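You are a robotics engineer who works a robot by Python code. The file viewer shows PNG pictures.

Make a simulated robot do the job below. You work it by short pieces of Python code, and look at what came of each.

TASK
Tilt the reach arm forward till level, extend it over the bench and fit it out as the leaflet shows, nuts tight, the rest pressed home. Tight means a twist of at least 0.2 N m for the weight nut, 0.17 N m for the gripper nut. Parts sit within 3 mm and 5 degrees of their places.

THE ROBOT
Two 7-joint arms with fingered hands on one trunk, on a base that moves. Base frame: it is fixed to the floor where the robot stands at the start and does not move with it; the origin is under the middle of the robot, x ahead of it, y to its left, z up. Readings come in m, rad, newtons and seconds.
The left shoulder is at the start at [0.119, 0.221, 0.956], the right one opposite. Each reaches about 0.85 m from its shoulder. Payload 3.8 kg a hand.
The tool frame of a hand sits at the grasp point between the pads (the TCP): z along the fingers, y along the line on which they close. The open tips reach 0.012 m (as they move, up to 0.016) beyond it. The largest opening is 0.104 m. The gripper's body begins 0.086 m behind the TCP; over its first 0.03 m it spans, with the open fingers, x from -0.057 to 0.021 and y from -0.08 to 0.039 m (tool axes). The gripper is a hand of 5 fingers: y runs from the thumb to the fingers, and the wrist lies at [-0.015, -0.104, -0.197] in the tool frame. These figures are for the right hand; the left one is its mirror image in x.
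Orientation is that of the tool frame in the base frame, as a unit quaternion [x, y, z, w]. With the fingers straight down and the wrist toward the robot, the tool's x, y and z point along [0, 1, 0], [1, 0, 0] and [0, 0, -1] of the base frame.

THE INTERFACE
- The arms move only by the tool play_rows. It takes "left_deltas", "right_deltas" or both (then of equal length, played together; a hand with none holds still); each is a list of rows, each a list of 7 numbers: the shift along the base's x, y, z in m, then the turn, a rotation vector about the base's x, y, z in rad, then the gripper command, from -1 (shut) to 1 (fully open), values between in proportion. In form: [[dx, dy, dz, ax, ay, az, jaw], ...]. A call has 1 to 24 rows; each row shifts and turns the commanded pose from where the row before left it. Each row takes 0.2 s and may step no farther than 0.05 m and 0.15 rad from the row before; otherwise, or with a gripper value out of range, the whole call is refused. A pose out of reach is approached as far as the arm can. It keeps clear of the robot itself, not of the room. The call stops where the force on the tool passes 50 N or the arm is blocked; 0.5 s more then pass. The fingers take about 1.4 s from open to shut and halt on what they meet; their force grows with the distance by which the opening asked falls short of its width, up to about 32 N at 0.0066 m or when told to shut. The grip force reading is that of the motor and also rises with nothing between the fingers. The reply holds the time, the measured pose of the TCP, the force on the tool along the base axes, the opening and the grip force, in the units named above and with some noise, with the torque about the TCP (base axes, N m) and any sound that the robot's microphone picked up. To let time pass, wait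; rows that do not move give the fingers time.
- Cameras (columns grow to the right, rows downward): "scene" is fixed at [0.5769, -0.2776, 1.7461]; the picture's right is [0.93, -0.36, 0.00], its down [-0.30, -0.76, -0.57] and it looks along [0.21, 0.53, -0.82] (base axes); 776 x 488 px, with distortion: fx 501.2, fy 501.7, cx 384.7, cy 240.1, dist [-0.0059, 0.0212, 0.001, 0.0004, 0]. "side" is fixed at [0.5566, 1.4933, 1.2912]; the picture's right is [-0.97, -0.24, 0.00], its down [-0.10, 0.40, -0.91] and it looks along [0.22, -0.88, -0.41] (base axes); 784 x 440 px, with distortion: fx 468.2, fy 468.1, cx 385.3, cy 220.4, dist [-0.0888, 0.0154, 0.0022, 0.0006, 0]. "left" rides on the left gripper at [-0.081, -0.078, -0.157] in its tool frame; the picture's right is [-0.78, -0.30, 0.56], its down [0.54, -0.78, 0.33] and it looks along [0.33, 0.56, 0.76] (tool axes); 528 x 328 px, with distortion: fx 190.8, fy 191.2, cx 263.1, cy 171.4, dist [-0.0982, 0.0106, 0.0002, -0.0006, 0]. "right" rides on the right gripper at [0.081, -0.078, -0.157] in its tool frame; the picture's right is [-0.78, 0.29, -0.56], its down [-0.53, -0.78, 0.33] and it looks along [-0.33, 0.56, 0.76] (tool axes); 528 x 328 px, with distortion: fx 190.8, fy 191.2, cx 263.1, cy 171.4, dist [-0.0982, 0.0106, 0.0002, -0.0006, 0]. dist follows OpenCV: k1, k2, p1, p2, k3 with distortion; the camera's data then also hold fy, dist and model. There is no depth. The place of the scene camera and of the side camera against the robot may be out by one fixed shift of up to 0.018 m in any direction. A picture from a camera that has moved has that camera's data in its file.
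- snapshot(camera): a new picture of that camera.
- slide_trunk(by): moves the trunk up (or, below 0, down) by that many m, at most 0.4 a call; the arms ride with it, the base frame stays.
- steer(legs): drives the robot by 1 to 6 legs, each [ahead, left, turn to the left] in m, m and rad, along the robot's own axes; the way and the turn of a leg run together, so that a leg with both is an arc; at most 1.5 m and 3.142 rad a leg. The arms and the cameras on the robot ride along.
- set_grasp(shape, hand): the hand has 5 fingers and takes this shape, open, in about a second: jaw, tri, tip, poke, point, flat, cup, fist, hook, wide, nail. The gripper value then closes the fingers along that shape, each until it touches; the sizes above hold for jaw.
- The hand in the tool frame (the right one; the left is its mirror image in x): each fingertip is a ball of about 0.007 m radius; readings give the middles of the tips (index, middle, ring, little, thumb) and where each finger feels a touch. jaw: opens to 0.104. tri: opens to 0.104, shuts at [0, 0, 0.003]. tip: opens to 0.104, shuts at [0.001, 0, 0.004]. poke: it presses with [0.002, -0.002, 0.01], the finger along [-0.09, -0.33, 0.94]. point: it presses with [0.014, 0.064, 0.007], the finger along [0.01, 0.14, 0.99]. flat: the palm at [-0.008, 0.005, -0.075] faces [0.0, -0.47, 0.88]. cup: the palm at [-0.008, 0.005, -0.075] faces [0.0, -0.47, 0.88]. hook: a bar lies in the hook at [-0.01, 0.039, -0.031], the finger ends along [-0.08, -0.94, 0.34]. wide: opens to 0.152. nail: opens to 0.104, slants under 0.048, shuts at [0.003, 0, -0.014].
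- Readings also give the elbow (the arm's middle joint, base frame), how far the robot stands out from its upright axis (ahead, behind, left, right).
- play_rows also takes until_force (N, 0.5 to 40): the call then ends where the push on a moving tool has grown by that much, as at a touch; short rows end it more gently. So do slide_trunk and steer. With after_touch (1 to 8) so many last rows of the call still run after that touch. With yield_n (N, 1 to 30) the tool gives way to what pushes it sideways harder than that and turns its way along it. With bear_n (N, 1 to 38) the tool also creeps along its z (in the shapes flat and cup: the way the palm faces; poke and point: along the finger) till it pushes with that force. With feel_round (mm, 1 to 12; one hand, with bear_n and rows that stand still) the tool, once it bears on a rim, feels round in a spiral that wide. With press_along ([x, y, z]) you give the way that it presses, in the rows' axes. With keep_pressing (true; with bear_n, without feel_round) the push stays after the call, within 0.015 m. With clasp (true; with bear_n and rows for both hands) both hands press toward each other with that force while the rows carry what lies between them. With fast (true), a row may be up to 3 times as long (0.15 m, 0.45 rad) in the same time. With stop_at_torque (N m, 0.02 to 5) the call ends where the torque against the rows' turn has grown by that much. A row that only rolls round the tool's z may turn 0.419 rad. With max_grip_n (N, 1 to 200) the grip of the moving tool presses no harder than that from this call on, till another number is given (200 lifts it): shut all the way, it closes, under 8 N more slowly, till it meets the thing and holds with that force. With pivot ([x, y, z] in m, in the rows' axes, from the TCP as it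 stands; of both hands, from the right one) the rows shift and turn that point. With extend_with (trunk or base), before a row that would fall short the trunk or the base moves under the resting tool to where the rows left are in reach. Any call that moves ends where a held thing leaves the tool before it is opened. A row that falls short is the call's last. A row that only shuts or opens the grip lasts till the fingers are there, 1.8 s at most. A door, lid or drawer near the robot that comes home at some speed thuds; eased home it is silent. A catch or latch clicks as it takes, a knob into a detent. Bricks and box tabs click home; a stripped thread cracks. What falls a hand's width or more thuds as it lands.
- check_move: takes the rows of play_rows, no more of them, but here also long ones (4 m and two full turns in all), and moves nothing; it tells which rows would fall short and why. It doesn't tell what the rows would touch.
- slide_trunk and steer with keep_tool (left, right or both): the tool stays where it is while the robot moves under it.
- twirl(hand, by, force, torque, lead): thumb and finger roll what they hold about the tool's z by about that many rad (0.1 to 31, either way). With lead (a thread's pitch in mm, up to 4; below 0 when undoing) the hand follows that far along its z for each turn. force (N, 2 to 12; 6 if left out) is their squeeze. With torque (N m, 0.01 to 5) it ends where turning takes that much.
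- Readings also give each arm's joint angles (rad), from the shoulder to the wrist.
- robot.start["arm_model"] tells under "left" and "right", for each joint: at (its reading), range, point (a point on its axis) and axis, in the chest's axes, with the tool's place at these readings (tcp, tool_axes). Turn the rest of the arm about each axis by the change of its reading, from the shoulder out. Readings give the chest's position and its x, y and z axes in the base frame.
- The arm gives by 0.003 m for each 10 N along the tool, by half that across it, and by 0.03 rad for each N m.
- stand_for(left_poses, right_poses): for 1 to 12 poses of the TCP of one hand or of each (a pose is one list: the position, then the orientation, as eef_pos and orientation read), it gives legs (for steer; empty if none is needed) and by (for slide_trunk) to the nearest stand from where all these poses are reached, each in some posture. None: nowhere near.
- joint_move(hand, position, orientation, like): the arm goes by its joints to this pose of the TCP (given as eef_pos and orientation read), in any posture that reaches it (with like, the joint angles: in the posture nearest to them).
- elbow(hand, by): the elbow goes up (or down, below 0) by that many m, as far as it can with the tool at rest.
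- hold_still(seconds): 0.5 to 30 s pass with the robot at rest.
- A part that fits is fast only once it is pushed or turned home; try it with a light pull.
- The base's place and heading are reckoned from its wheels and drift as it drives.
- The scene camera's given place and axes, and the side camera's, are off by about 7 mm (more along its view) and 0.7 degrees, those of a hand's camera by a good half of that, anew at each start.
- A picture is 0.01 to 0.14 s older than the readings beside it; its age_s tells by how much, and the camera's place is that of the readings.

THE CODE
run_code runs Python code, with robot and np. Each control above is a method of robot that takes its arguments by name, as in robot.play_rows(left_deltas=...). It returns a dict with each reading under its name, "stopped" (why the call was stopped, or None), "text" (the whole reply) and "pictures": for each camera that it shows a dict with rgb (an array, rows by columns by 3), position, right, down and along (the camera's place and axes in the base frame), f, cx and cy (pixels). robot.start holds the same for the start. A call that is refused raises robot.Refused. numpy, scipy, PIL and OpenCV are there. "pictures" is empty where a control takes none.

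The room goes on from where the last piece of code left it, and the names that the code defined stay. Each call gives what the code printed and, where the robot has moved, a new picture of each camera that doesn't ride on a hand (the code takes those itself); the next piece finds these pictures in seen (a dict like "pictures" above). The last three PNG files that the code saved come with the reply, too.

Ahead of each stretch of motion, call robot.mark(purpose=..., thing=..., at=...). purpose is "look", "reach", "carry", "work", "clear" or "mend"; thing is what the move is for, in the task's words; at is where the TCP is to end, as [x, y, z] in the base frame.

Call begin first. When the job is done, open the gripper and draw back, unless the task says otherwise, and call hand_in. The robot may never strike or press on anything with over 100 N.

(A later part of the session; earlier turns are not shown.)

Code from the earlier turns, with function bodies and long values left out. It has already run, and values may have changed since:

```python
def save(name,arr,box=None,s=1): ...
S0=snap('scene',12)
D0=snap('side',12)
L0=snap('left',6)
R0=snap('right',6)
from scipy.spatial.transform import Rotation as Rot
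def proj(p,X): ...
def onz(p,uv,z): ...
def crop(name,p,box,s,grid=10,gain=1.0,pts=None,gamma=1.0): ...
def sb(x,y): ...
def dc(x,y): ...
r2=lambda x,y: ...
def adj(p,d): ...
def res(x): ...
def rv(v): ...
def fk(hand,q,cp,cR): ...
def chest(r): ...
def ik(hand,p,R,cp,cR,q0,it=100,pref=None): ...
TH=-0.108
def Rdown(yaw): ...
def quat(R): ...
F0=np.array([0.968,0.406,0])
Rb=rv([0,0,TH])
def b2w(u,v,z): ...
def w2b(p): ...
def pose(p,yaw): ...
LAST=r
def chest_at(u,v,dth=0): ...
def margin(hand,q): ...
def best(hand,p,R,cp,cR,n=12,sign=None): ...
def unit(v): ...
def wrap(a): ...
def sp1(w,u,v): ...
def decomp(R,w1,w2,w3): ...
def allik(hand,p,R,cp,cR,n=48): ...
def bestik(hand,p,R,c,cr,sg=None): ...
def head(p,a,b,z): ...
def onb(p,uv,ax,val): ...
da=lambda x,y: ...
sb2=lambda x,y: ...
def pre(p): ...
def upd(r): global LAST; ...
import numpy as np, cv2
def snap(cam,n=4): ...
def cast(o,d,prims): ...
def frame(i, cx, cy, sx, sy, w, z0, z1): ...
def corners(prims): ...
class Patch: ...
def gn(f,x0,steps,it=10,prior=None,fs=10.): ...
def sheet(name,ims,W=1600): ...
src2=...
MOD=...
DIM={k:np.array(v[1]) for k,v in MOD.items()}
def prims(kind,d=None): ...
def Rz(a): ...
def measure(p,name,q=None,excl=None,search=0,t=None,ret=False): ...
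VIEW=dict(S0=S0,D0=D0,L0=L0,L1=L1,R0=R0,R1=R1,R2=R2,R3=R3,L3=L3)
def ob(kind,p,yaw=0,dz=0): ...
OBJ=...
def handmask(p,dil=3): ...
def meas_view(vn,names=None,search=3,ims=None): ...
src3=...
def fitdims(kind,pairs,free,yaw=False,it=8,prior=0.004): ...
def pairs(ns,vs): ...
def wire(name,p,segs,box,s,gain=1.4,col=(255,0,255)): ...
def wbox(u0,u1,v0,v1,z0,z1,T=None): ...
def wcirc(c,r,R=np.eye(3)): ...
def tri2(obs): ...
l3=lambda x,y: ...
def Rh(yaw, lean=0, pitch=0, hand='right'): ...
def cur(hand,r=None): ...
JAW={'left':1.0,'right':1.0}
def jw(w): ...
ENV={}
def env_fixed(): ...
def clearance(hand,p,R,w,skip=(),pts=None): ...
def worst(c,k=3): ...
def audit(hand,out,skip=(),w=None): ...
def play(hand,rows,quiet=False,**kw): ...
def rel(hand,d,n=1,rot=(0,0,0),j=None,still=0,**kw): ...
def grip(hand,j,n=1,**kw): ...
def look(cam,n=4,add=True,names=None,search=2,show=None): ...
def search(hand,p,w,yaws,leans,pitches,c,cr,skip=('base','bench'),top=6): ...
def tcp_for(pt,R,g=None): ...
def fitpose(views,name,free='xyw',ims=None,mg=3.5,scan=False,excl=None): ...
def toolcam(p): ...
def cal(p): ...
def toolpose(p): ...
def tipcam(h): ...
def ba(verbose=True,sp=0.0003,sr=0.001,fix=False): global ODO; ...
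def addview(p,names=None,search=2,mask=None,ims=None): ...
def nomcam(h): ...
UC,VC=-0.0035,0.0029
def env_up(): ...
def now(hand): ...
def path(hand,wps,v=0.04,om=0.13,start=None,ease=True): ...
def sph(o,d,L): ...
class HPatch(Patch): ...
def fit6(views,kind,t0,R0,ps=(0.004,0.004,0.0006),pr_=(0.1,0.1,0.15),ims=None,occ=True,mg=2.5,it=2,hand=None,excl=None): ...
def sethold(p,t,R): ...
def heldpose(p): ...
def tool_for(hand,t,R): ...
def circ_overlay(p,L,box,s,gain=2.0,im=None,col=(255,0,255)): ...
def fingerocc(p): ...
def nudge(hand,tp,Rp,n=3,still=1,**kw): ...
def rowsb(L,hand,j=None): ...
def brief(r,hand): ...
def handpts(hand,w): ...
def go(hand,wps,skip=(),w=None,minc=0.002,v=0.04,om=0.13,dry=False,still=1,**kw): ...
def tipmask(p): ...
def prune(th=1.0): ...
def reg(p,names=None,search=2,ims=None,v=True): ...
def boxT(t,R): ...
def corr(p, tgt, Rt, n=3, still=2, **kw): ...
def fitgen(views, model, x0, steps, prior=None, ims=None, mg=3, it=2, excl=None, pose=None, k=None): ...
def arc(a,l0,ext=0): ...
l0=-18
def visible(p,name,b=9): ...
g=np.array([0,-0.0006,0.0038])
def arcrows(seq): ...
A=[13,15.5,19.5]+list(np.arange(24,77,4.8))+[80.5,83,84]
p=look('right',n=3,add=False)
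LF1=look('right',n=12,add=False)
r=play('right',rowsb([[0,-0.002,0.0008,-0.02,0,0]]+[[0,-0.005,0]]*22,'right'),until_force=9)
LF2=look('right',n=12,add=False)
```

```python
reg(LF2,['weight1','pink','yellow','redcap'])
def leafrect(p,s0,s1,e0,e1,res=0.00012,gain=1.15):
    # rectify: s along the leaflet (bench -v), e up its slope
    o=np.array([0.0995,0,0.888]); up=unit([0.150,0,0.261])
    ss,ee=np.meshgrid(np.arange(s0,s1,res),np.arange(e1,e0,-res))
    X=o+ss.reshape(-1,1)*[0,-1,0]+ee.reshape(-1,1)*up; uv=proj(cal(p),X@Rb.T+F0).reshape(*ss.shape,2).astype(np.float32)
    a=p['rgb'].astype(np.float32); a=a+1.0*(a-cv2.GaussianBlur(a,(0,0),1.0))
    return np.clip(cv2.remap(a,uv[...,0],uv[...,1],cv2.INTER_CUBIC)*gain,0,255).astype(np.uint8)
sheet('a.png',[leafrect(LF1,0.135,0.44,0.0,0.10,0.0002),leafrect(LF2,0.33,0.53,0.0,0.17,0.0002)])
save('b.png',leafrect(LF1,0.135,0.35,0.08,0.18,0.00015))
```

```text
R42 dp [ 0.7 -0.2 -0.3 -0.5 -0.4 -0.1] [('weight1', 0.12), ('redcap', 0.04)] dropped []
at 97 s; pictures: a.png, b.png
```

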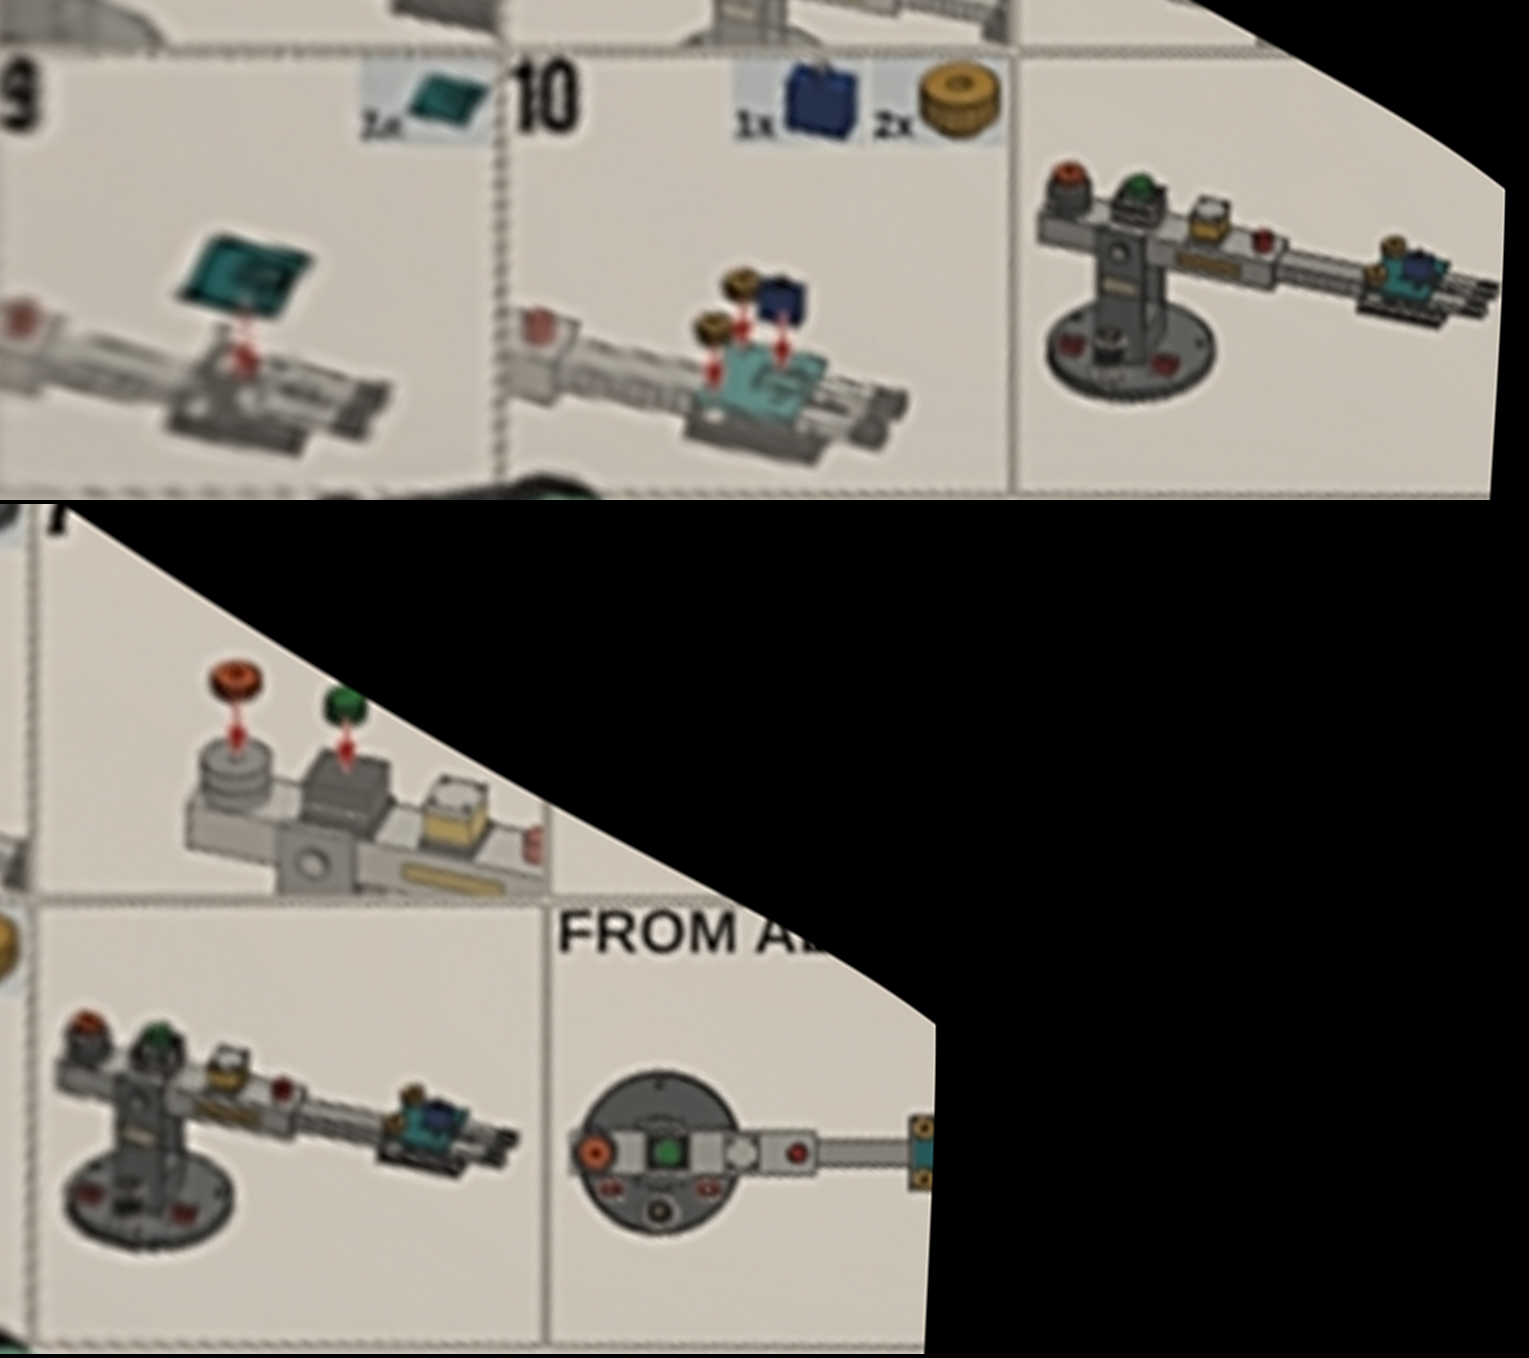

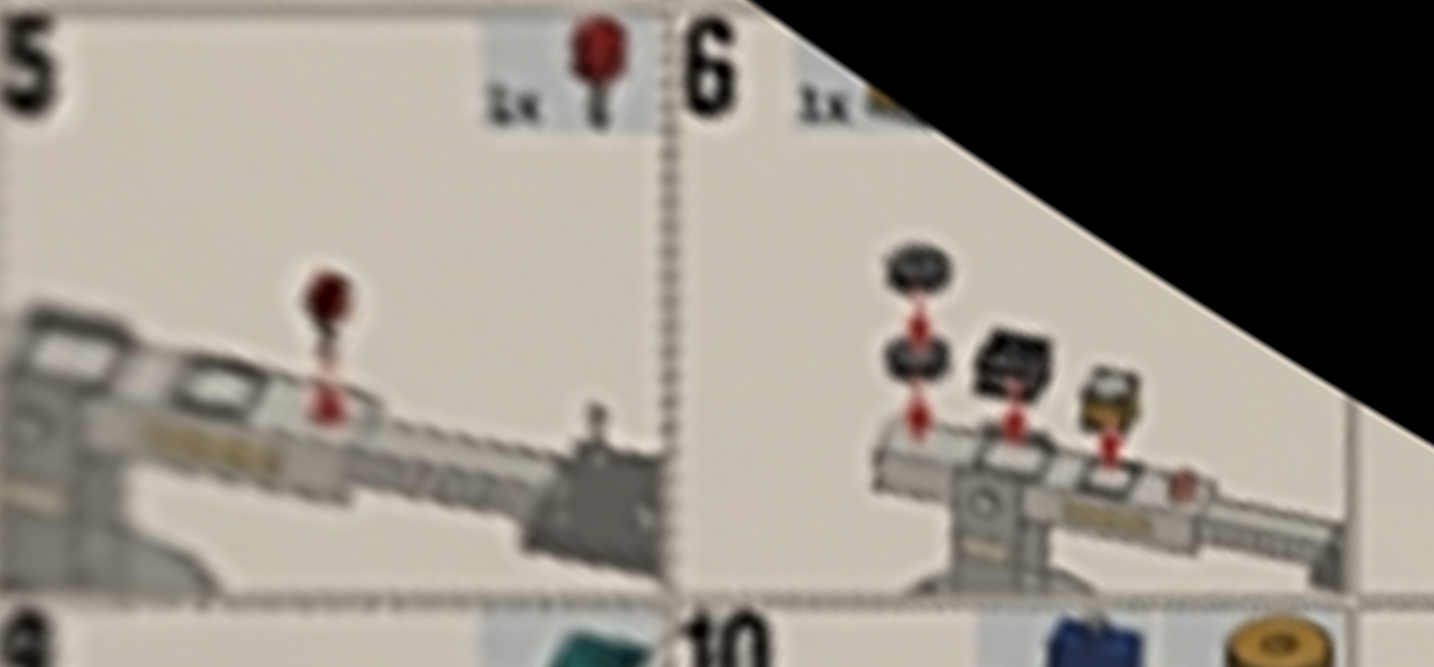

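```python
ENV.clear(); env_fixed()
ENV.update(tower=(UC-.028,UC+.028,VC-.019,VC+.019,0.77,0.931),boom=(UC-.021,UC+.021,-0.14,0.088,0.892,0.933),ram=(UC-.016,UC+.016,-0.225,-0.14,0.898,0.922),headp=(-0.037,0.031,-0.300,-0.222,0.903,0.913),studs=(-0.03,0.024,-0.278,-0.228,0.913,0.947),post=(UC-.003,UC+.003,0.056,0.064,0.93,0.968),base=(UC-.065,UC+.065,VC-.065,VC+.065,0.77,0.7925))
MOD['pin']=(lambda d:[('cyl',0,0,0,d[0],-d[1],0),('cyl',1,0,0,d[2],-d[1]-d[3],-d[1])],[0.008,0.014,0.0025,0.02]); DIM['pin']=np.array(MOD['pin'][1])
MOD['pinh']=(lambda d:[('box',1,0,0,d[2],d[3],-d[1]-d[4],-d[1]),('cyl',0,0,0,d[0],-d[1],0)],[0.008,0.014,0.034,0.034,0.024]); DIM['pinh']=np.array(MOD['pinh'][1])
OBJ['pinh']=dict(kind='pinh',p=b2w(*tri2([(S0,sb(188,884)),(D0,dc(1103,638)),(R0,r2(372,316))])[0]),yaw=TH)
OBJ['pinh']['p'],OBJ['pinh']['yaw']=fitpose([S0,D0,R0,L0],'pinh','xyzw')
for vn in('S0','D0','R0','L0'): meas_view(vn,['pinh'],0)
fitdims('pinh',pairs(['pinh'],['S0','D0','R0','L0']),[0,1,2,3,4],True)
robot.mark(purpose="clear",thing="reach arm's head plate",at=(cur('right')[0]+Rb@[0,-0.04,0.02]).tolist())
r=grip('right',jw(0.082))
R=Rh(70,0); pg=OBJ['pinh']['p']-[0,0,0.0055]; tp=tcp_for(pg,R,g); t0,R0_=now('right')
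WP=[(t0+Rb@[0,-0.035,0.008],None,None,0.025),(b2w(-0.09,-0.33,0.96),Rh(25,45),jw(0.05)),(tp+[0,0,0.09],R,jw(0.032)),(tp+[0,0,0.03],R,None,0.02)]
rows=go('right',WP,skip=('pinh',),dry=True)
```

```text
pinh [-0.2336 -0.0798  0.8189] yaw 0.2 rms 6.8 sd [ 0.11  0.14  0.18 12.23]
pinh [ 8.8 15.1 34.5 36.3 21.6] sd [0.1 0.3 0.2 0.5 0.4] yaw {'pinh': (0.7, 0.5)} rms 6.0
right t 98.9  | b [-0.0031 -0.2892  0.9091] yaw 0.2 z [-0.004  0.955 -0.296] F [ 0.1 -0.5  0.2] Fm [-0.2  1.1  1. ] T [0.03 0.01 0.01] w 0.0832 g 0.1 tips [[-0.6, 48.3, 4.6], [-0.3, -49.6, 2.5]] elb [-0.43 -0.46  1.  ] q [ 0.46  1.06 -0.38  1.39  2.45 -0.87 -0.12]
rows 20 clear [('headp', 5.5), ('studs', 19.7), ('pinblock', 36.2), ('shelf', 49.5)] ik [0.87, 0.76, 0.69, 0.63, 0.28, 0.04, 0.07, 0.07]
check: every row is in reach
right fingertips at the last pose, as now bent (base frame): [[0.747, 0.398, 0.843], [0.732, 0.347, 0.895], [0.746, 0.338, 0.906], [0.755, 0.332, 0.91], [0.705, 0.311, 0.844]]
at 99 s; pictures: scene, side
```

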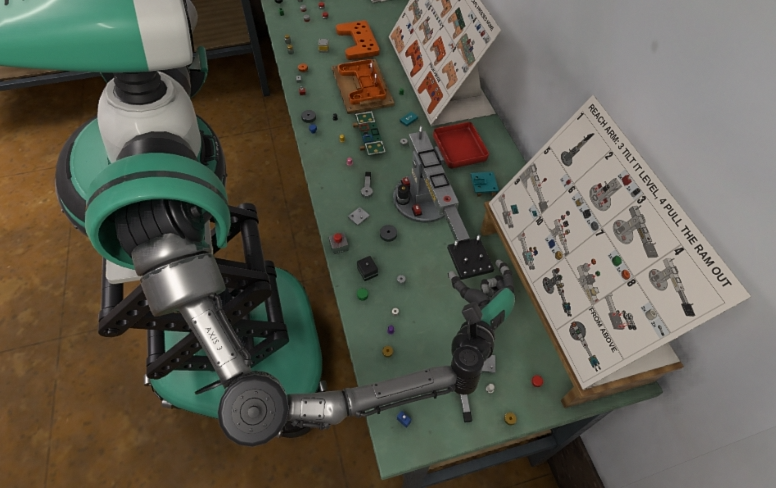

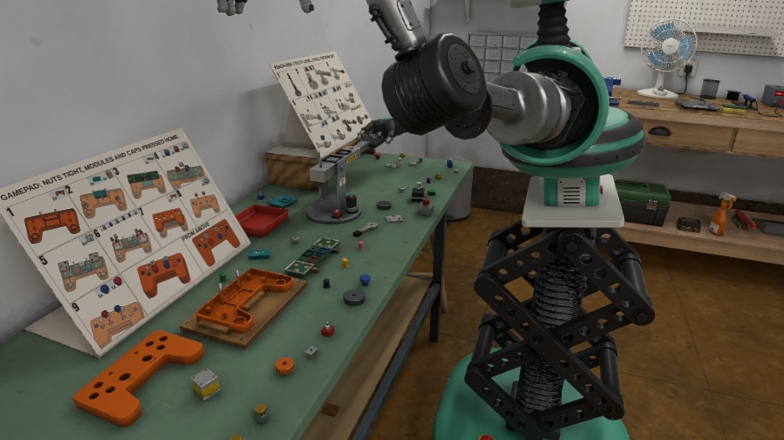

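```python
c,cr=chest(LAST)
for y,l in[(80,0),(90,0),(100,0),(110,0),(100,-10),(110,-15),(90,10)]:
    R=Rh(y,l); print(y,l,[np.round(bestik('right',tcp_for(pg+[0,0,dz],R),R,c,cr,-1)[0],2).item() for dz in(0,0.05,0.12)],np.round(bestik('right',b2w(0,-0.121,0.96),R,c,cr,-1)[0],2))
R=Rh(100,-5); tp=tcp_for(pg,R,g)
WP=[(t0+Rb@[0,-0.035,0.008],None,None,0.025),(b2w(-0.09,-0.33,0.96),Rh(35,45),jw(0.05)),(tp+Rb@[0.02,-0.02,0.075],R,jw(0.032)),(tp+[0,0,0.03],R,None,0.02)]
rows=go('right',WP,skip=('pinh',),dry=True)
```

```text
80 0 [0.17, 0.11, 0.08] 0.8
90 0 [0.24, 0.18, 0.15] 0.73
100 0 [0.3, 0.24, 0.21] 0.62
110 0 [0.36, 0.31, 0.28] 0.54
100 -10 [0.18, 0.12, 0.08] 0.75
110 -15 [0.19, 0.13, 0.09] 0.72
90 10 [0.37, 0.31, 0.27] 0.57
rows 23 clear [('headp', 5.5), ('studs', 19.8), ('pinblock', 36.0), ('shelf', 49.5)] ik [0.87, 0.73, 0.62, 0.6, 0.69, 0.46, 0.26, 0.2, 0.2]
check: every row is in reach
right fingertips at the last pose, as now bent (base frame): [[0.723, 0.403, 0.844], [0.731, 0.352, 0.897], [0.746, 0.351, 0.909], [0.756, 0.349, 0.914], [0.729, 0.306, 0.845]]
at 99 s; pictures: scene, side
```

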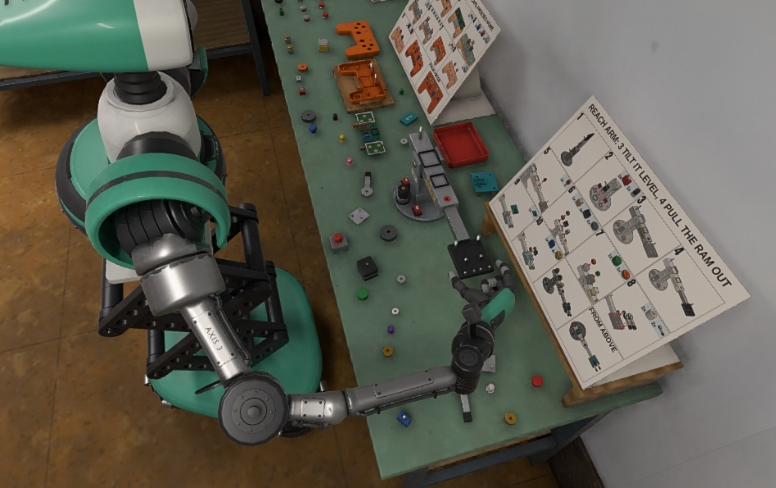

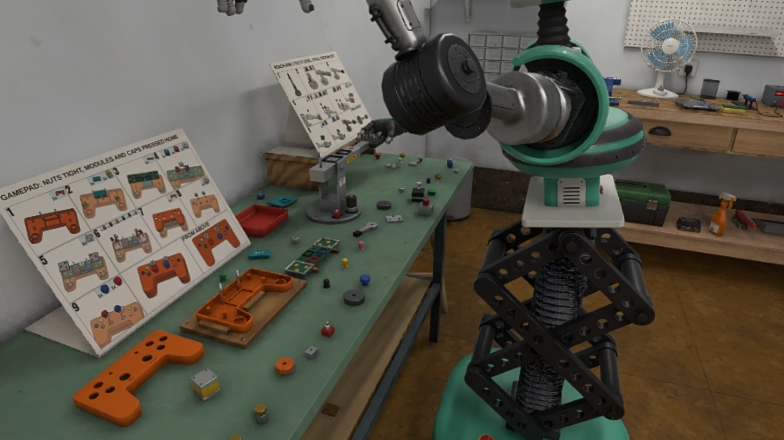

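```python
robot.mark(purpose="reach",thing="red lock pin",at=tp.tolist())
r=go('right',WP,skip=('pinh',),still=2)
p=look('right',n=6,add=False); ims=[]; reg(p,['weight1','pink','yellow','green','greynut','spacer1','pinh','sw1','sw2','bluecap'],ims=ims); Rpin=p
S8=snap('scene',10); D8=snap('side',10); L8=snap('left',10); L8['read']=LAST
sheet('b.png',ims); save('a.png',np.clip(p['rgb']*1.3,0,255),None,3)
sheet('c.png',[crop(None,S8,(400,120,510,290),6,gain=1.4),crop(None,L8,(420,90,528,170),8,gain=1.4)])
```

```text
rows 23 clear [('headp', 5.5), ('studs', 19.8), ('pinblock', 36.0), ('shelf', 49.5)] ik [0.87, 0.73, 0.62, 0.6, 0.69, 0.46, 0.26, 0.2, 0.2]
right t 104.4  | b [-0.2366 -0.0769  0.8474] yaw 100.0 z [ 0.087  0.016 -0.996] F [ 0.2  0.  -0.4] Fm [-0.2  0.8 -0.2] T [ 0.   -0.01  0.01] w 0.0347 g 0.1 tips [[1.1, 22.8, 4.2], [-0.6, -23.3, 3.1]] elb [-0.4  -0.45  0.99] q [ 0.65  1.   -0.76  2.32  1.44 -1.23 -0.75]
R43 dp [ 0.3 -0.1  0.4  0.1 -0.2  0.5] [('yellow', 0.02), ('pinh', 0.13), ('bluecap', 0.41)] dropped []
at 104 s; pictures: scene, side, b.png, a.png, c.png
```

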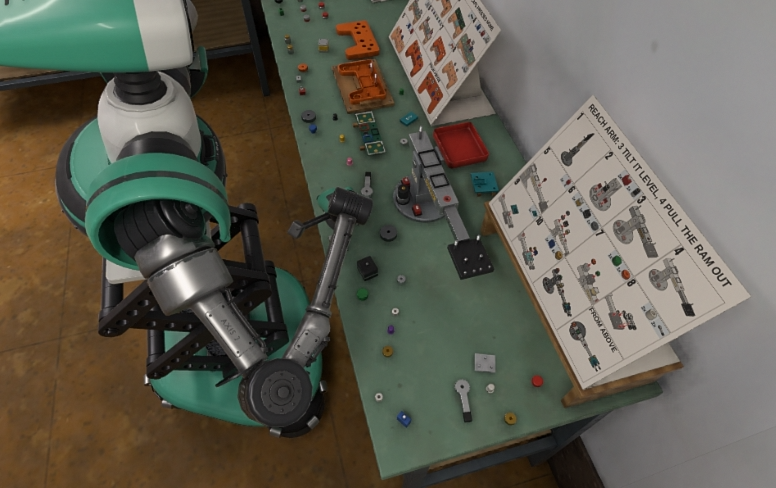

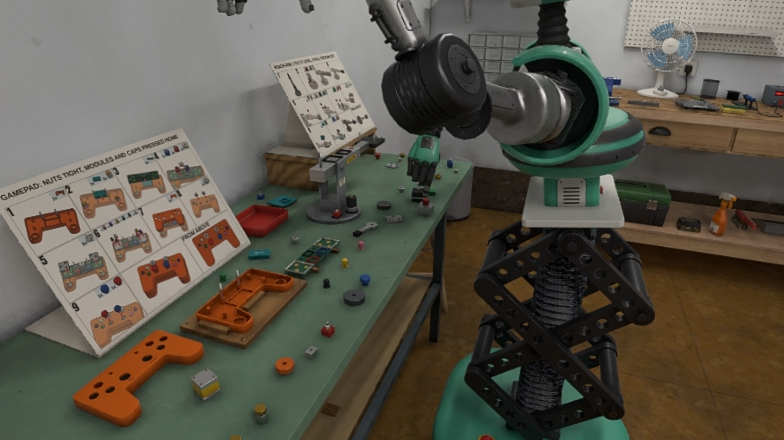

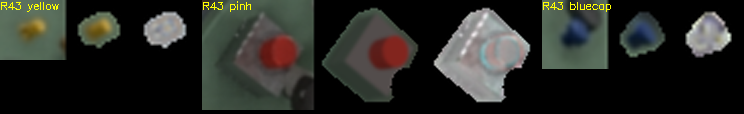

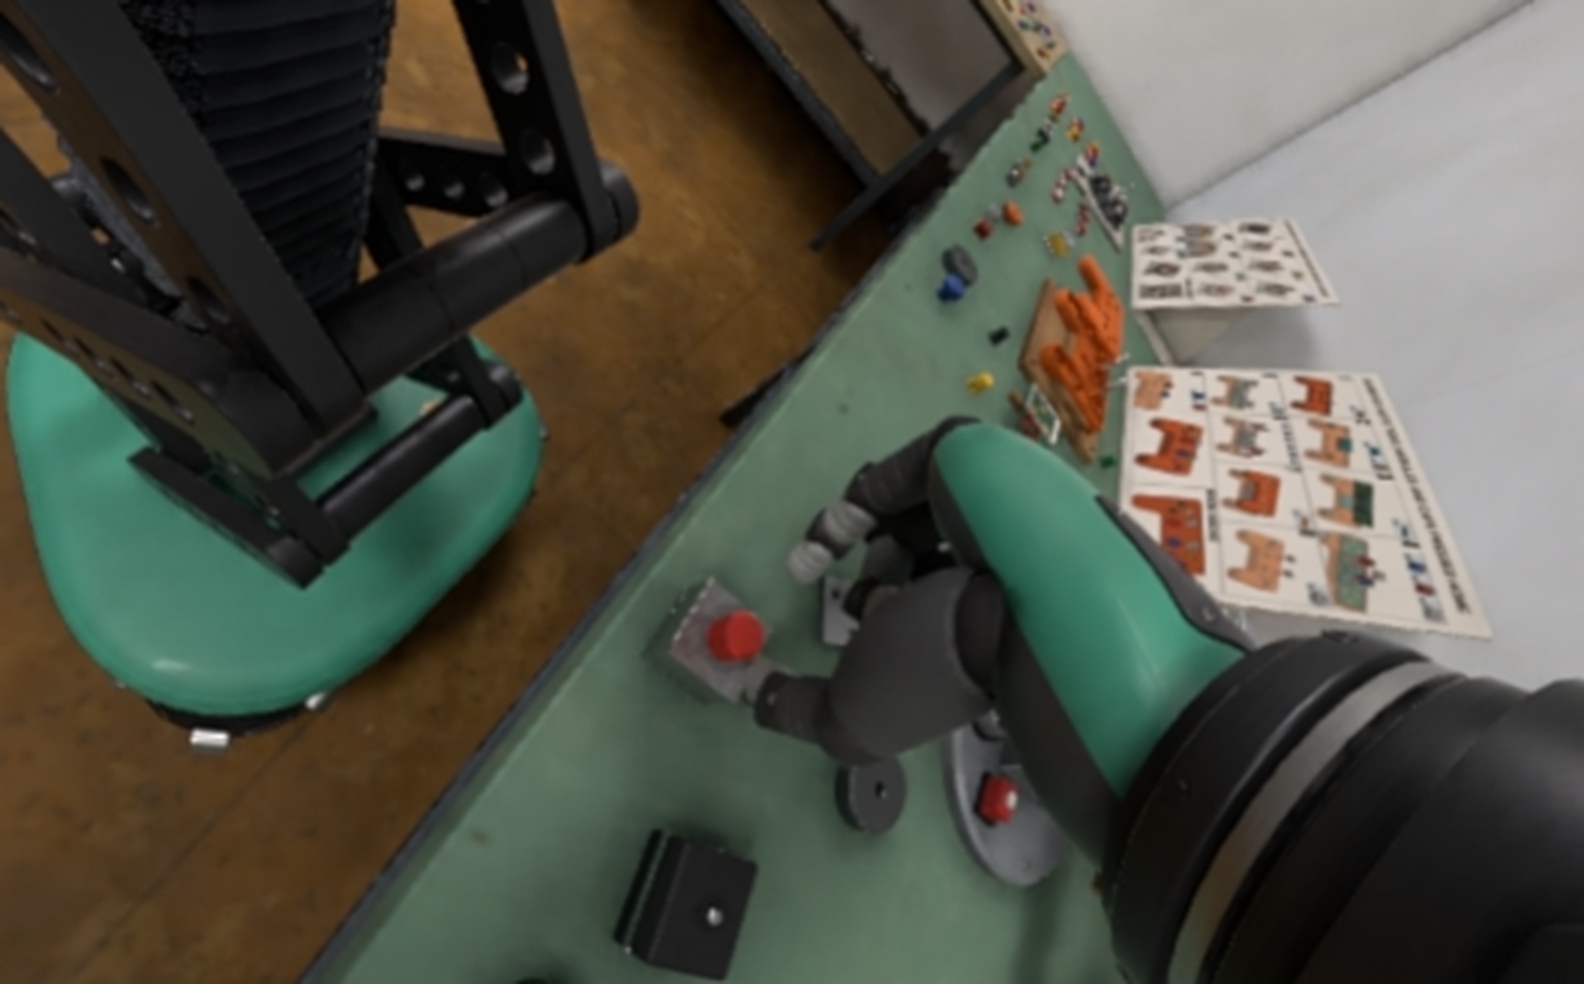

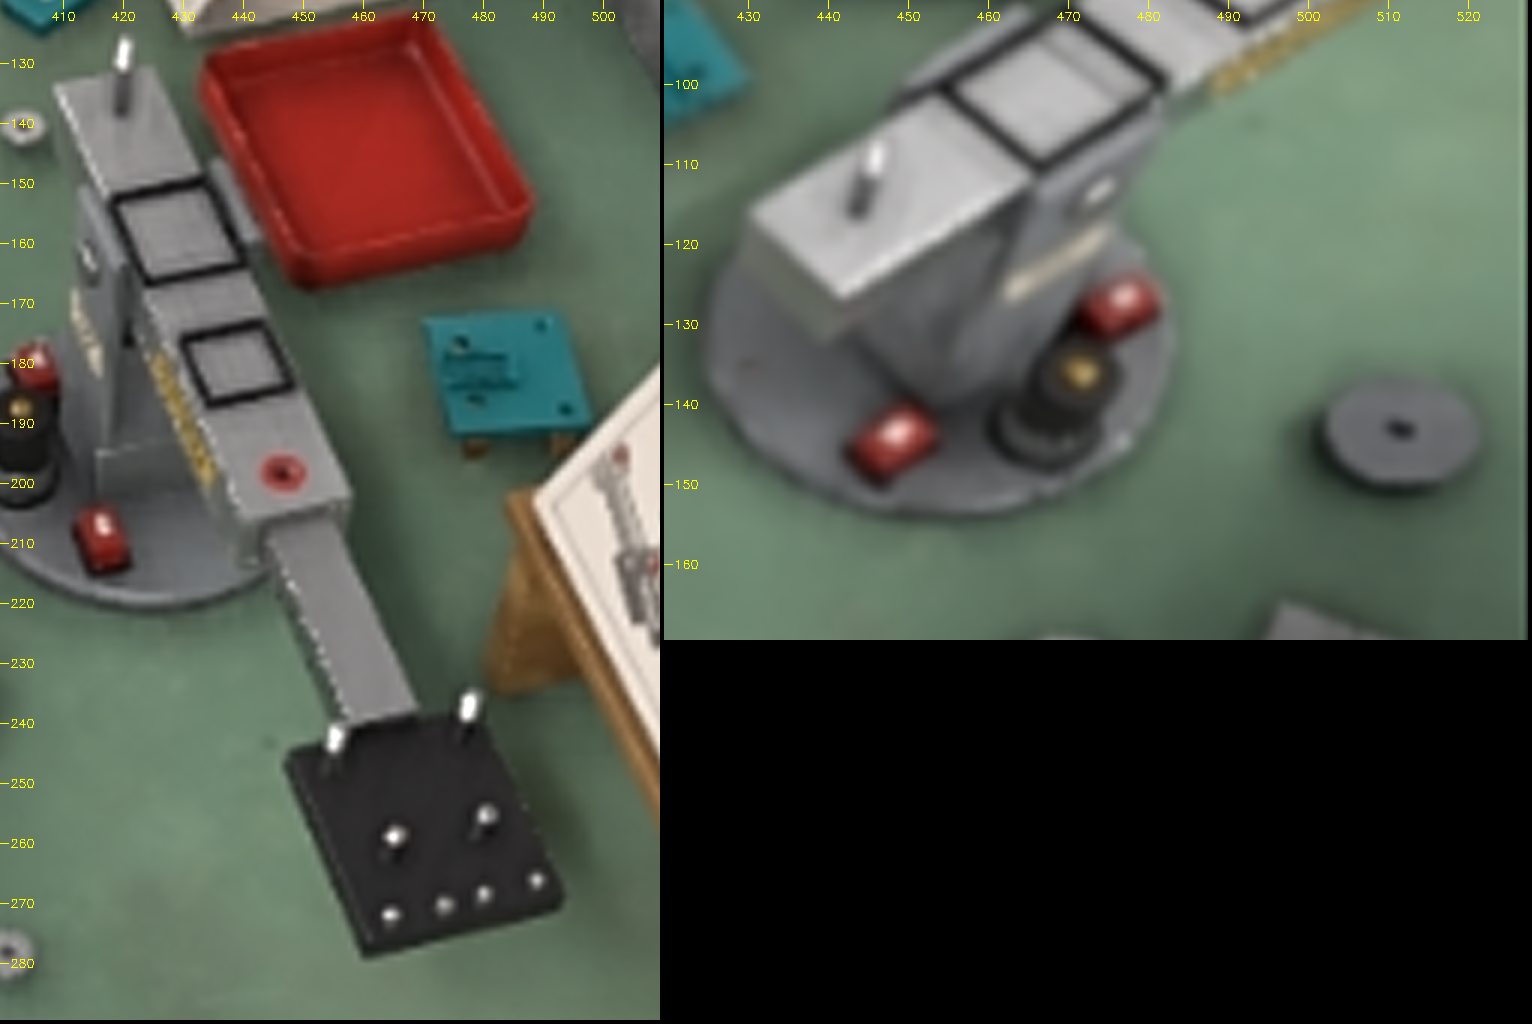

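```python
s8=lambda x,y:(400+x/6-.5,120+y/6-.5)
MOD['hole']=(lambda d:[('disc',0,0,0,d[0],0),('disc',1,0,0,d[1],1e-5)],[0.007,0.003]); DIM['hole']=np.array(MOD['hole'][1])
MOD['gsock']=(MOD['sock'][0],[0.029,0.029,0.002,0.004]); DIM['gsock']=np.array(MOD['gsock'][1])
MOD['ssock']=(MOD['sock'][0],[0.041,0.035,0.002,0.004]); DIM['ssock']=np.array(MOD['ssock'][1])
FLAT=('sock','ring','hole','gsock','ssock','tsock')
exec(src2[src2.index('def measure'):].replace("not in('sock','ring')","not in FLAT and not o.get('noshadow')"))
exec(src3[src3.index('def fitdims'):].replace("not in('sock','ring')","not in FLAT and not o.get('noshadow')"))
qS=cal(S8)
OBJ['hole']=dict(kind='hole',p=onz(qS,s8(283,473),0.928),yaw=TH,flat=True)
OBJ['gsock']=dict(kind='gsock',p=onz(qS,s8(237,364),0.932),yaw=TH+np.pi/2,flat=True)
OBJ['ssock']=dict(kind='ssock',p=onz(qS,s8(178,231),0.932),yaw=TH+np.pi/2,flat=True)
S8['name']='S8'; VIEW['S8']=S8; L8['name']='L8'; VIEW['L8']=L8; ims=[]
BO=['hole','gsock','ssock']
meas_view('S8',BO+['weight1','green','spacer1','spacer2','brass1','brass2','pink','yellow','sw2','greynut','redcap','bluecap','weight2'],2,ims)
meas_view('L8',['ssock','weight1','weight2','orange','pink','yellow','bluecap','sw1','greynut2'],2,ims)
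for v in (LF1,LF2): meas_view(v['name'],BO,2,ims)
fitdims('hole',pairs(['hole'],['S8',LF1['name'],LF2['name']]),[0,1])
fitdims('gsock',pairs(['gsock'],['S8',LF1['name']]),[0,1,2,3],True)
fitdims('ssock',pairs(['ssock'],['S8','L8',LF1['name']]),[0,1,2,3],True)
ba(sp=0.0005,sr=0.0007); print(prune())
for n in BO: print(n,w2b(OBJ[n]['p']),OBJ[n]['sd'])
fitdims('pinh',pairs(['pinh'],['S0','D0',Rpin['name']]),[0,1,2,3,4],True)
meas_view(Rpin['name'],['pinh'],0,ims); ba(False,sp=0.0005,sr=0.0007); print(w2b(OBJ['pinh']['p']))
sheet('a.png',ims)
```

```text
hole [8.  3.3] sd [0.2 0.4] yaw {} rms 4.3
gsock [30.1 30.3  0.9  4.5] sd [0.2 0.3 0.2 0.3] yaw {'gsock': (90.1, 0.5)} rms 8.3
ssock [41.3 36.2  1.8  3.9] sd [0.3 0.3 0.2 0.3] yaw {'ssock': (89.5, 0.5)} rms 9.7
HE L [ 0.   0.3  0.4 -8.1  6.7 -6.7 -0.3 -1.9 -3.9] [1.3 1.2 1.6] R [-1.4 -2.7 -7.1 -4.  -5.4 -2.4 -1.  -2.1 -6.9] [0.3 0.2 0.4] extra [-0.6  0.5  0.4 -0.8 -1.1  1.8 -0.2  2. ]
R43 3 med 0.14 dp [ 0.3 -0.1  0.4  0.1 -0.2  0.5] []
S8 16 med 0.07 dp [0.] []
[]
hole [-0.0037 -0.1215  0.9254] [0.0004 0.0007 0.0005]
gsock [-0.0034 -0.0717  0.9297] [0.0004 0.0007 0.0005]
ssock [-0.0031 -0.0056  0.9296] [0.0004 0.0008 0.0005]
pinh [ 8.7 15.7 35.2 36.8 21.1] sd [0.1 0.3 0.2 0.3 0.4] yaw {'pinh': (1.3, 0.5)} rms 6.1
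[-0.2339 -0.0796  0.8187]
at 104 s; pictures: a.png
```

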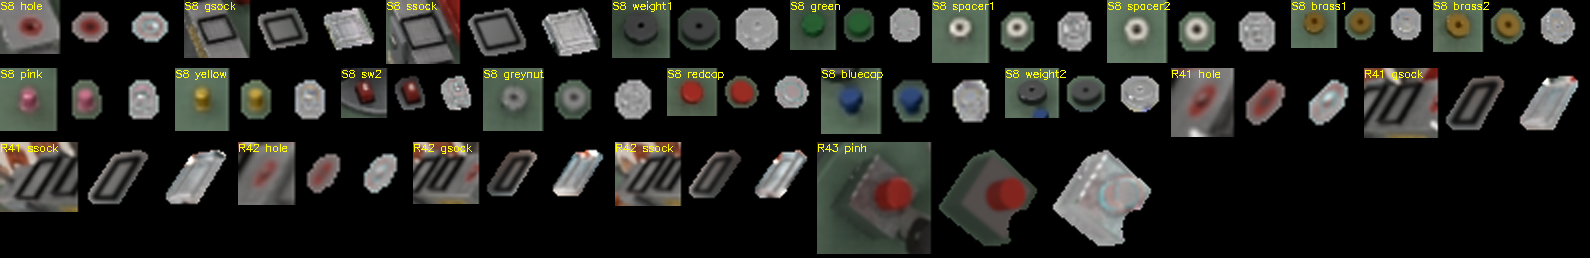

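```python
def down_to(p,tp,R,j=None,slow=0.008,still=2,skip=(),v=0.012):
    h=p['cam']; rows,out=path(h,[(tp+[0,0,slow],R,j,v),(tp,R,None,0.006)],start=toolpose(p)); audit(h,out,skip)
    return play(h,rows+[[0,0,0,0,0,0,rows[-1][6]]]*still)
g=np.array([0.0003,-0.0004,0.0036]); R=Rh(100,-5); pg=OBJ['pinh']['p']-[0,0,0.006]; tp=tcp_for(pg,R,g)
r=down_to(Rpin,tp,R,skip=('pinh',))
p=look('right',n=4,add=False); reg(p,['yellow','pinh','bluecap','sw2']); e=Rb.T@(toolpose(p)[0]-tp); print('err',e,Rb.T@(cur('right')[0]-tp))
if np.abs(e).max()>0.0012: r=play('right',rowsb([-e],'right'),quiet=True)
r=grip('right',-1,max_grip_n=14)
p=look('right',n=8,add=False); reg(p,['yellow','bluecap','sw2']); ims=[]
MOD['pinhead']=(lambda d:[('cyl',0,0,0,0.0088,-0.0157,0)],[0.]); DIM['pinhead']=np.zeros(1)
t,R=fit6([p],'pinhead',OBJ['pinh']['p'],Rz(TH),ps=(0.002,0.002,0.0003),pr_=(0.03,0.03,0.001),ims=ims); sethold(p,t,R)
ims.append(crop(None,p,(225,170,295,245),9,gain=2)); sheet('a.png',ims)
```

```text
rows 5 clear [('pinblock', 5.1), ('bench', 24.8), ('stepper', 41.0), ('weight1', 86.2)] ik [0.2, 0.24, 0.24]
right t 105.9  | b [-0.2352 -0.0778  0.8166] yaw 100.0 z [ 0.087  0.016 -0.996] F [ 0.  -0.1 -0.1] Fm [0.2 0.6 0.2] T [0.01 0.   0.  ] w 0.0347 g 0.0 tips [[1.1, 22.8, 4.2], [-0.6, -23.3, 3.1]] elb [-0.41 -0.45  0.99] q [ 0.6   1.   -0.8   2.28  1.39 -1.18 -0.81]
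R44 dp [ 0.1 -0.8 -0.1 -0.  -0.1 -0. ] [('yellow', 0.1), ('pinh', 0.1), ('bluecap', 0.19)] dropped []
err [0.0004 0.0001 0.0002] [-0.0012  0.0014  0.0003]
right t 107.4  | b [-0.2352 -0.0778  0.8168] yaw 100.0 z [ 0.087  0.016 -0.996] F [-0.6 -0.5  0.3] Fm [-0.2  0.1  0.1] T [-0.02  0.01  0.01] w 0.0164 g 13.6 tips [[0.8, 11.7, 2.9], [-0.1, -14.6, 1.6]] elb [-0.41 -0.45  0.99] q [ 0.6   1.   -0.8   2.28  1.4  -1.18 -0.81]
   > right_touch: [[0.0001, 0.0082, 0.0028], -, -, -, [0.0001, -0.0102, 0.0018]]
R45 dp [ 0.1 -0.1 -0.  -0.1  0.  -0.1] [('yellow', 0.15), ('bluecap', 0.09)] dropped []
pinhead at [-0.2326 -0.0781  0.8183] yaw 0.1 tilt(u,v) [ 1.8 -3.2] rms 4.4 sd [0.19 0.19 0.22] [1.  1.  0.1]
in tool [-0.0013  0.0003 -0.0016]
at 107 s; pictures: scene, side, a.png
```

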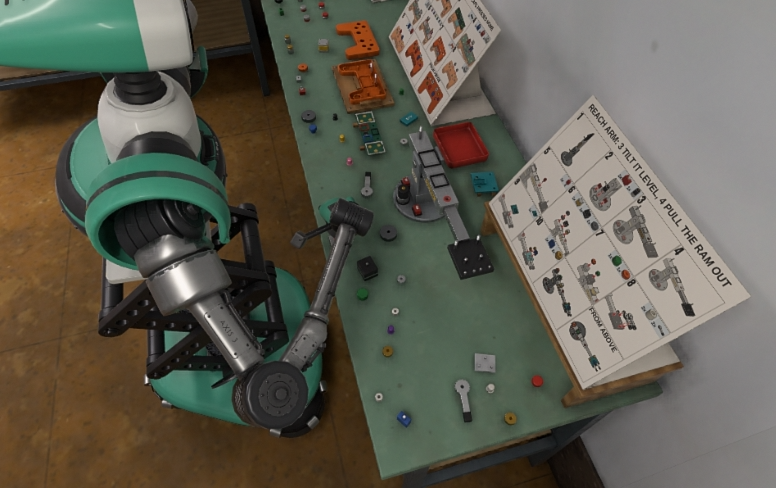

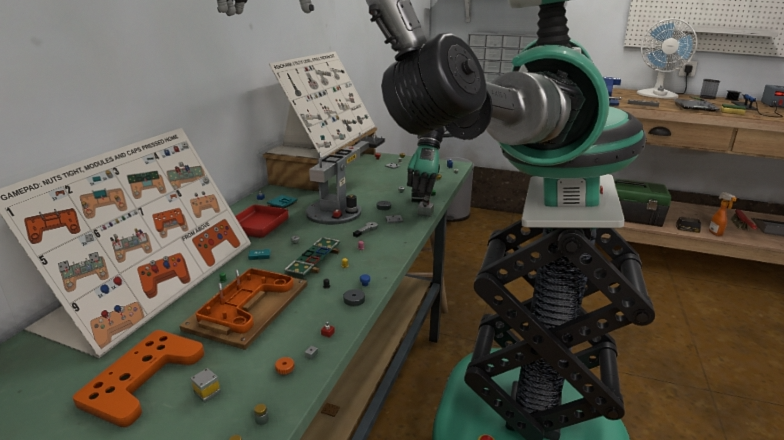

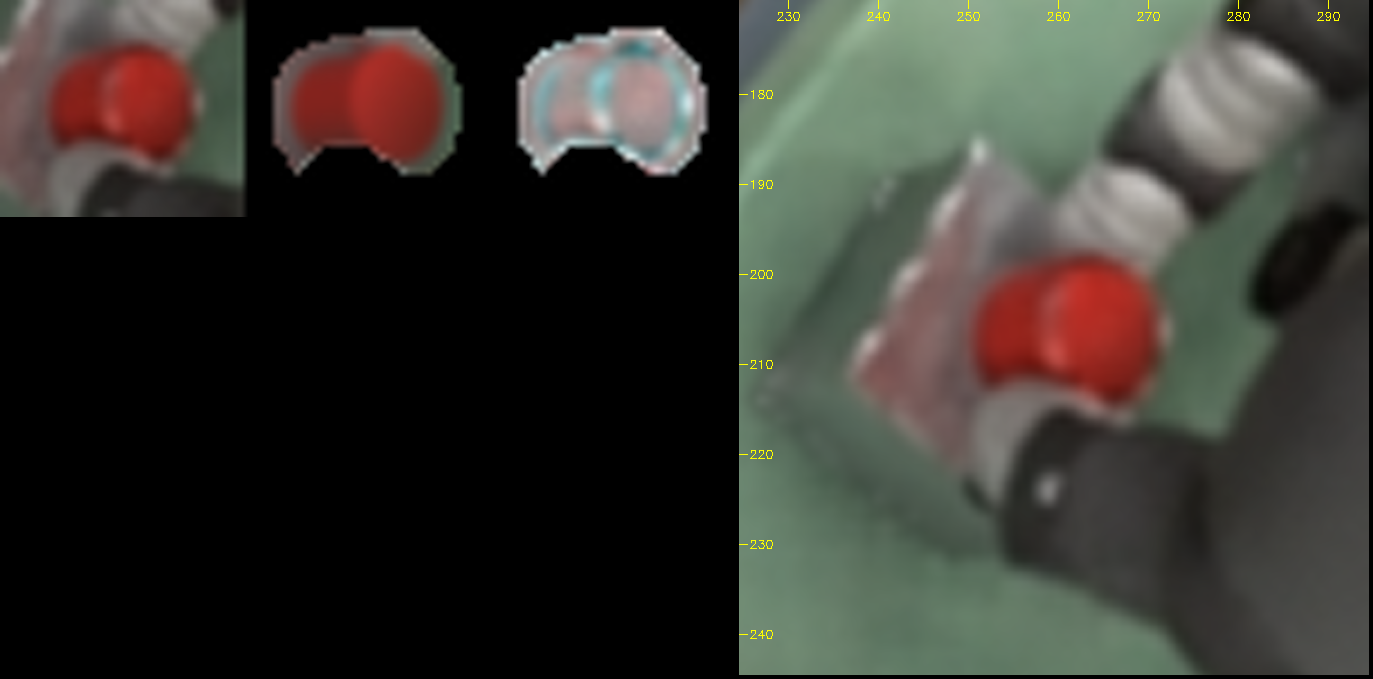

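```python
OBJ['pinh']['gone']=True
robot.mark(purpose="carry",thing="red lock pin to its hole in the boom",at=(OBJ['hole']['p']+[0,0,0.013]).tolist())
r=play('right',rowsb([[0,0,d] for d in(0.002,0.005,0.008,0.012,0.018,0.022,0.018,0.008,0)],'right'))
p=look('right',n=10,add=False); reg(p,['yellow','bluecap','sw2','weight1']); S7=snap('scene',6); D7=snap('side',8); t,R=heldpose(p)
ims=[crop(None,p,(225,180,285,235),12,gain=1.8)]
for v in (S7,D7):
    u=proj(cal(v),t); ims.append(crop(None,v,(u[0]-15,u[1]-12,u[0]+15,u[1]+20),13,gain=1.6,pts=[u]))
sheet('a.png',ims); save('b.png',np.clip(p['rgb']*1.3,0,255),None,2)
```

```text
right t 109.4  | b [-0.235  -0.078   0.9103] yaw 100.0 z [ 0.087  0.016 -0.996] F [-0.6  0.  -0.2]  T [0.   0.   0.04] w 0.0141 g 13.9 tips [[1.8, 12.6, 3.8], [-0.3, -13.9, 1.5]] elb [-0.38 -0.45  1.  ] q [ 0.77  0.98 -0.68  2.37  1.57 -1.35 -0.65]
   > right_touch: [[0.0012, 0.0091, 0.0038], -, -, -, [0.0013, -0.0094, 0.0025]]
R46 dp [ 0.8 -0.8  0.3 -0.4 -0.5 -0.5] [('bluecap', 0.03), ('weight1', 0.2)] dropped []
at 109 s; pictures: scene, side, a.png, b.png
```

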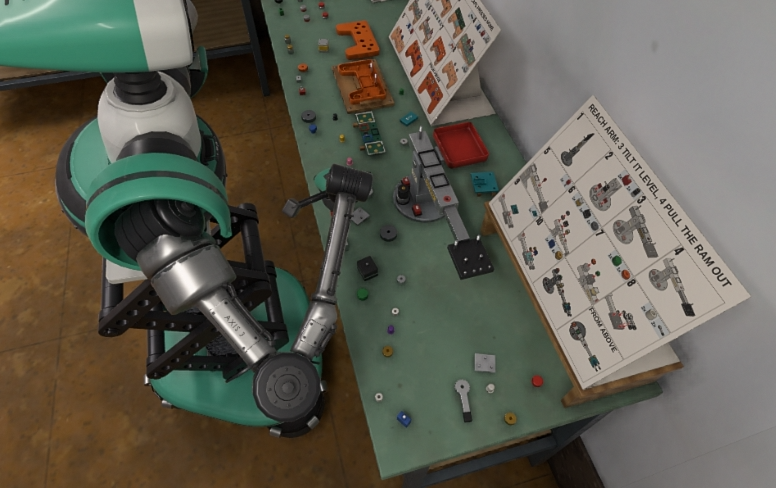

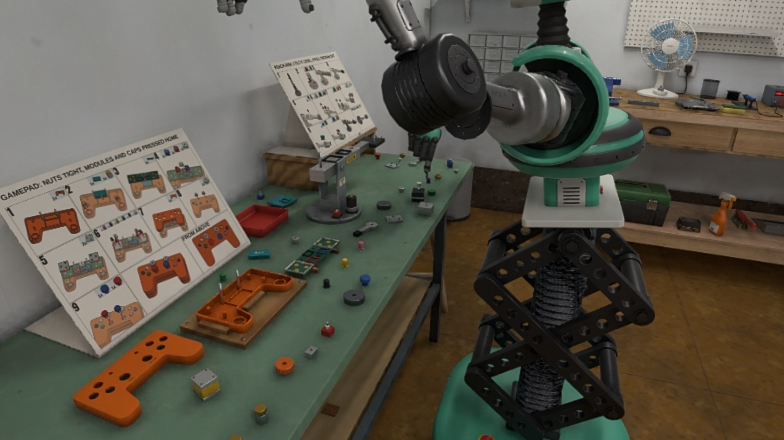

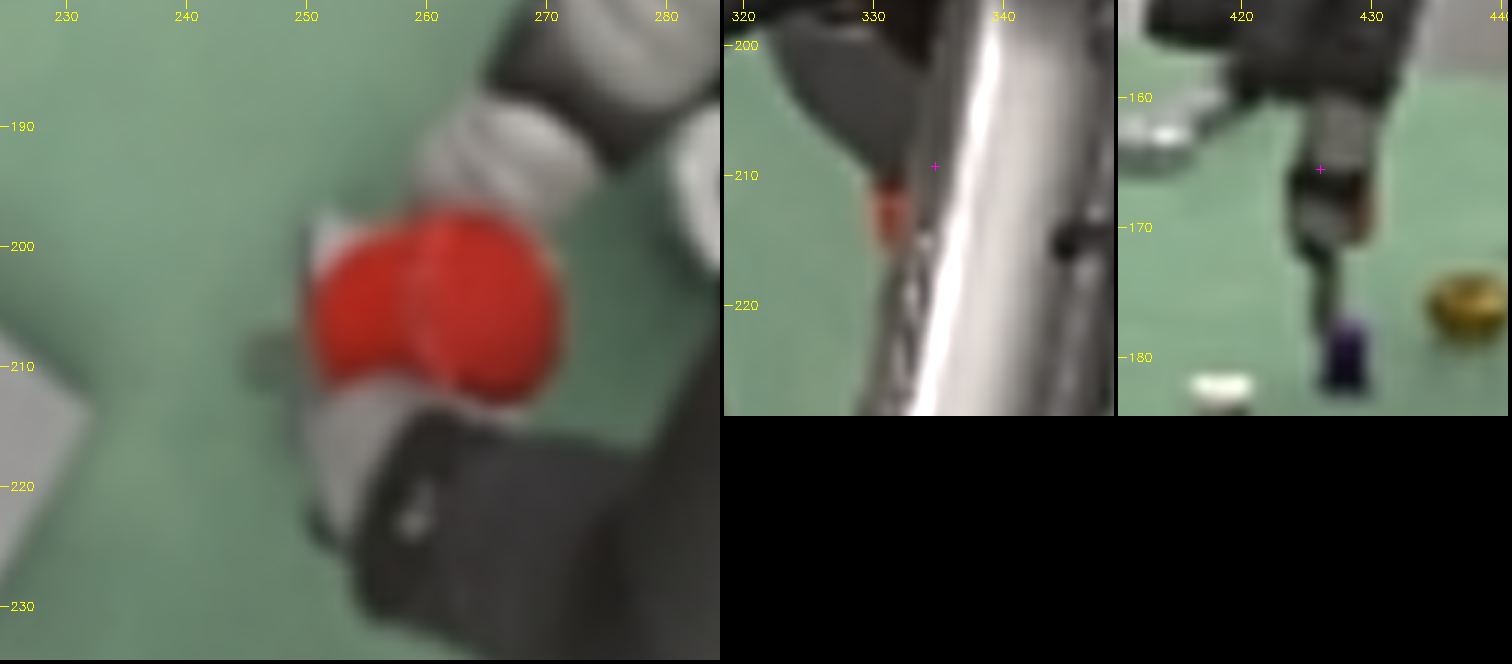

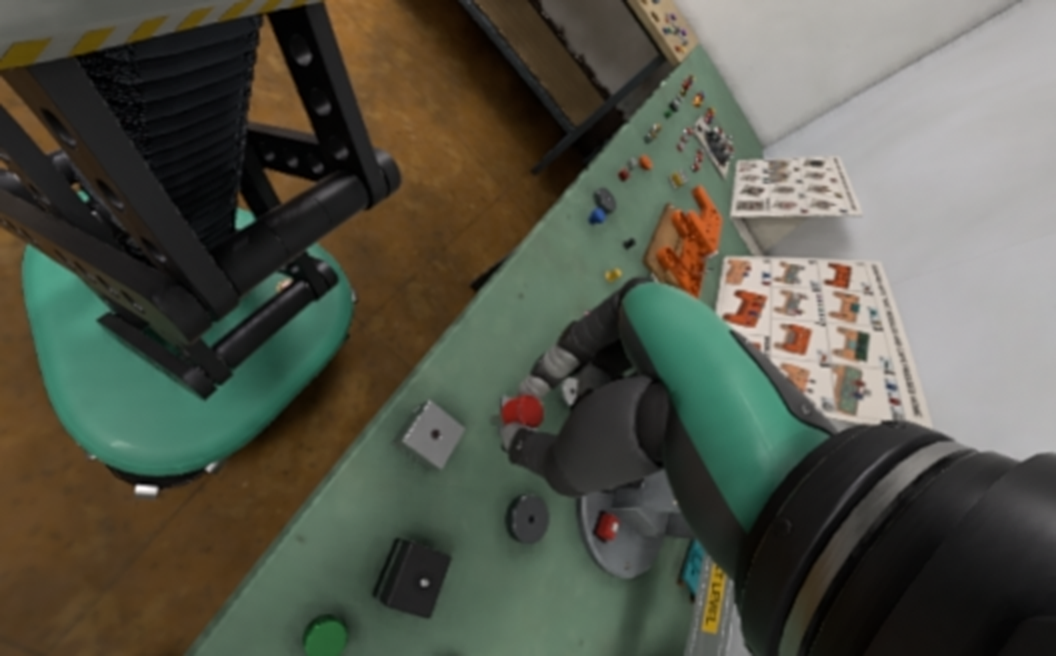

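```python
DIM['pin'][:]=[0.0087,0.0157,0.0025,0.018]; t0,R0_=heldpose(p); best_=None
for Ls in(0.016,0.018,0.020,0.022):
    DIM['pin'][3]=Ls; ims=[]
    t,R=fit6([p,D7],'pin',t0,Rz(TH),ps=(0.002,0.002,0.0004),pr_=(0.08,0.08,0.001),ims=ims); print(Ls,'tip',w2b(t-R[:,2]*(0.0157+Ls)))
    if Ls==0.018: keep=(t,R,ims)
sheet('a.png',keep[2])
```

```text
pin at [-0.2332 -0.0771  0.9121] yaw -0.0 tilt(u,v) [-0.2 -2.5] rms 5.5 sd [0.24 0.26 0.21] [1.2 1.  0.1]
0.016 tip [-0.2331 -0.0757  0.8804]
pin at [-0.2334 -0.0767  0.9124] yaw 0.0 tilt(u,v) [-0.9  0.5] rms 5.6 sd [0.23 0.24 0.21] [1.1 0.8 0.1]
0.018 tip [-0.2328 -0.077   0.8787]
pin at [-0.2331 -0.0768  0.9123] yaw 0.0 tilt(u,v) [ 0.1 -0.8] rms 5.8 sd [0.22 0.26 0.23] [1.1 0.7 0.1]
0.02 tip [-0.2332 -0.0763  0.8766]
pin at [-0.2332 -0.0766  0.9124] yaw -0.0 tilt(u,v) [-0.3 -0.4] rms 5.9 sd [0.22 0.25 0.22] [1.2 0.9 0.1]
0.022 tip [-0.2331 -0.0763  0.8747]
at 109 s; pictures: a.png
```

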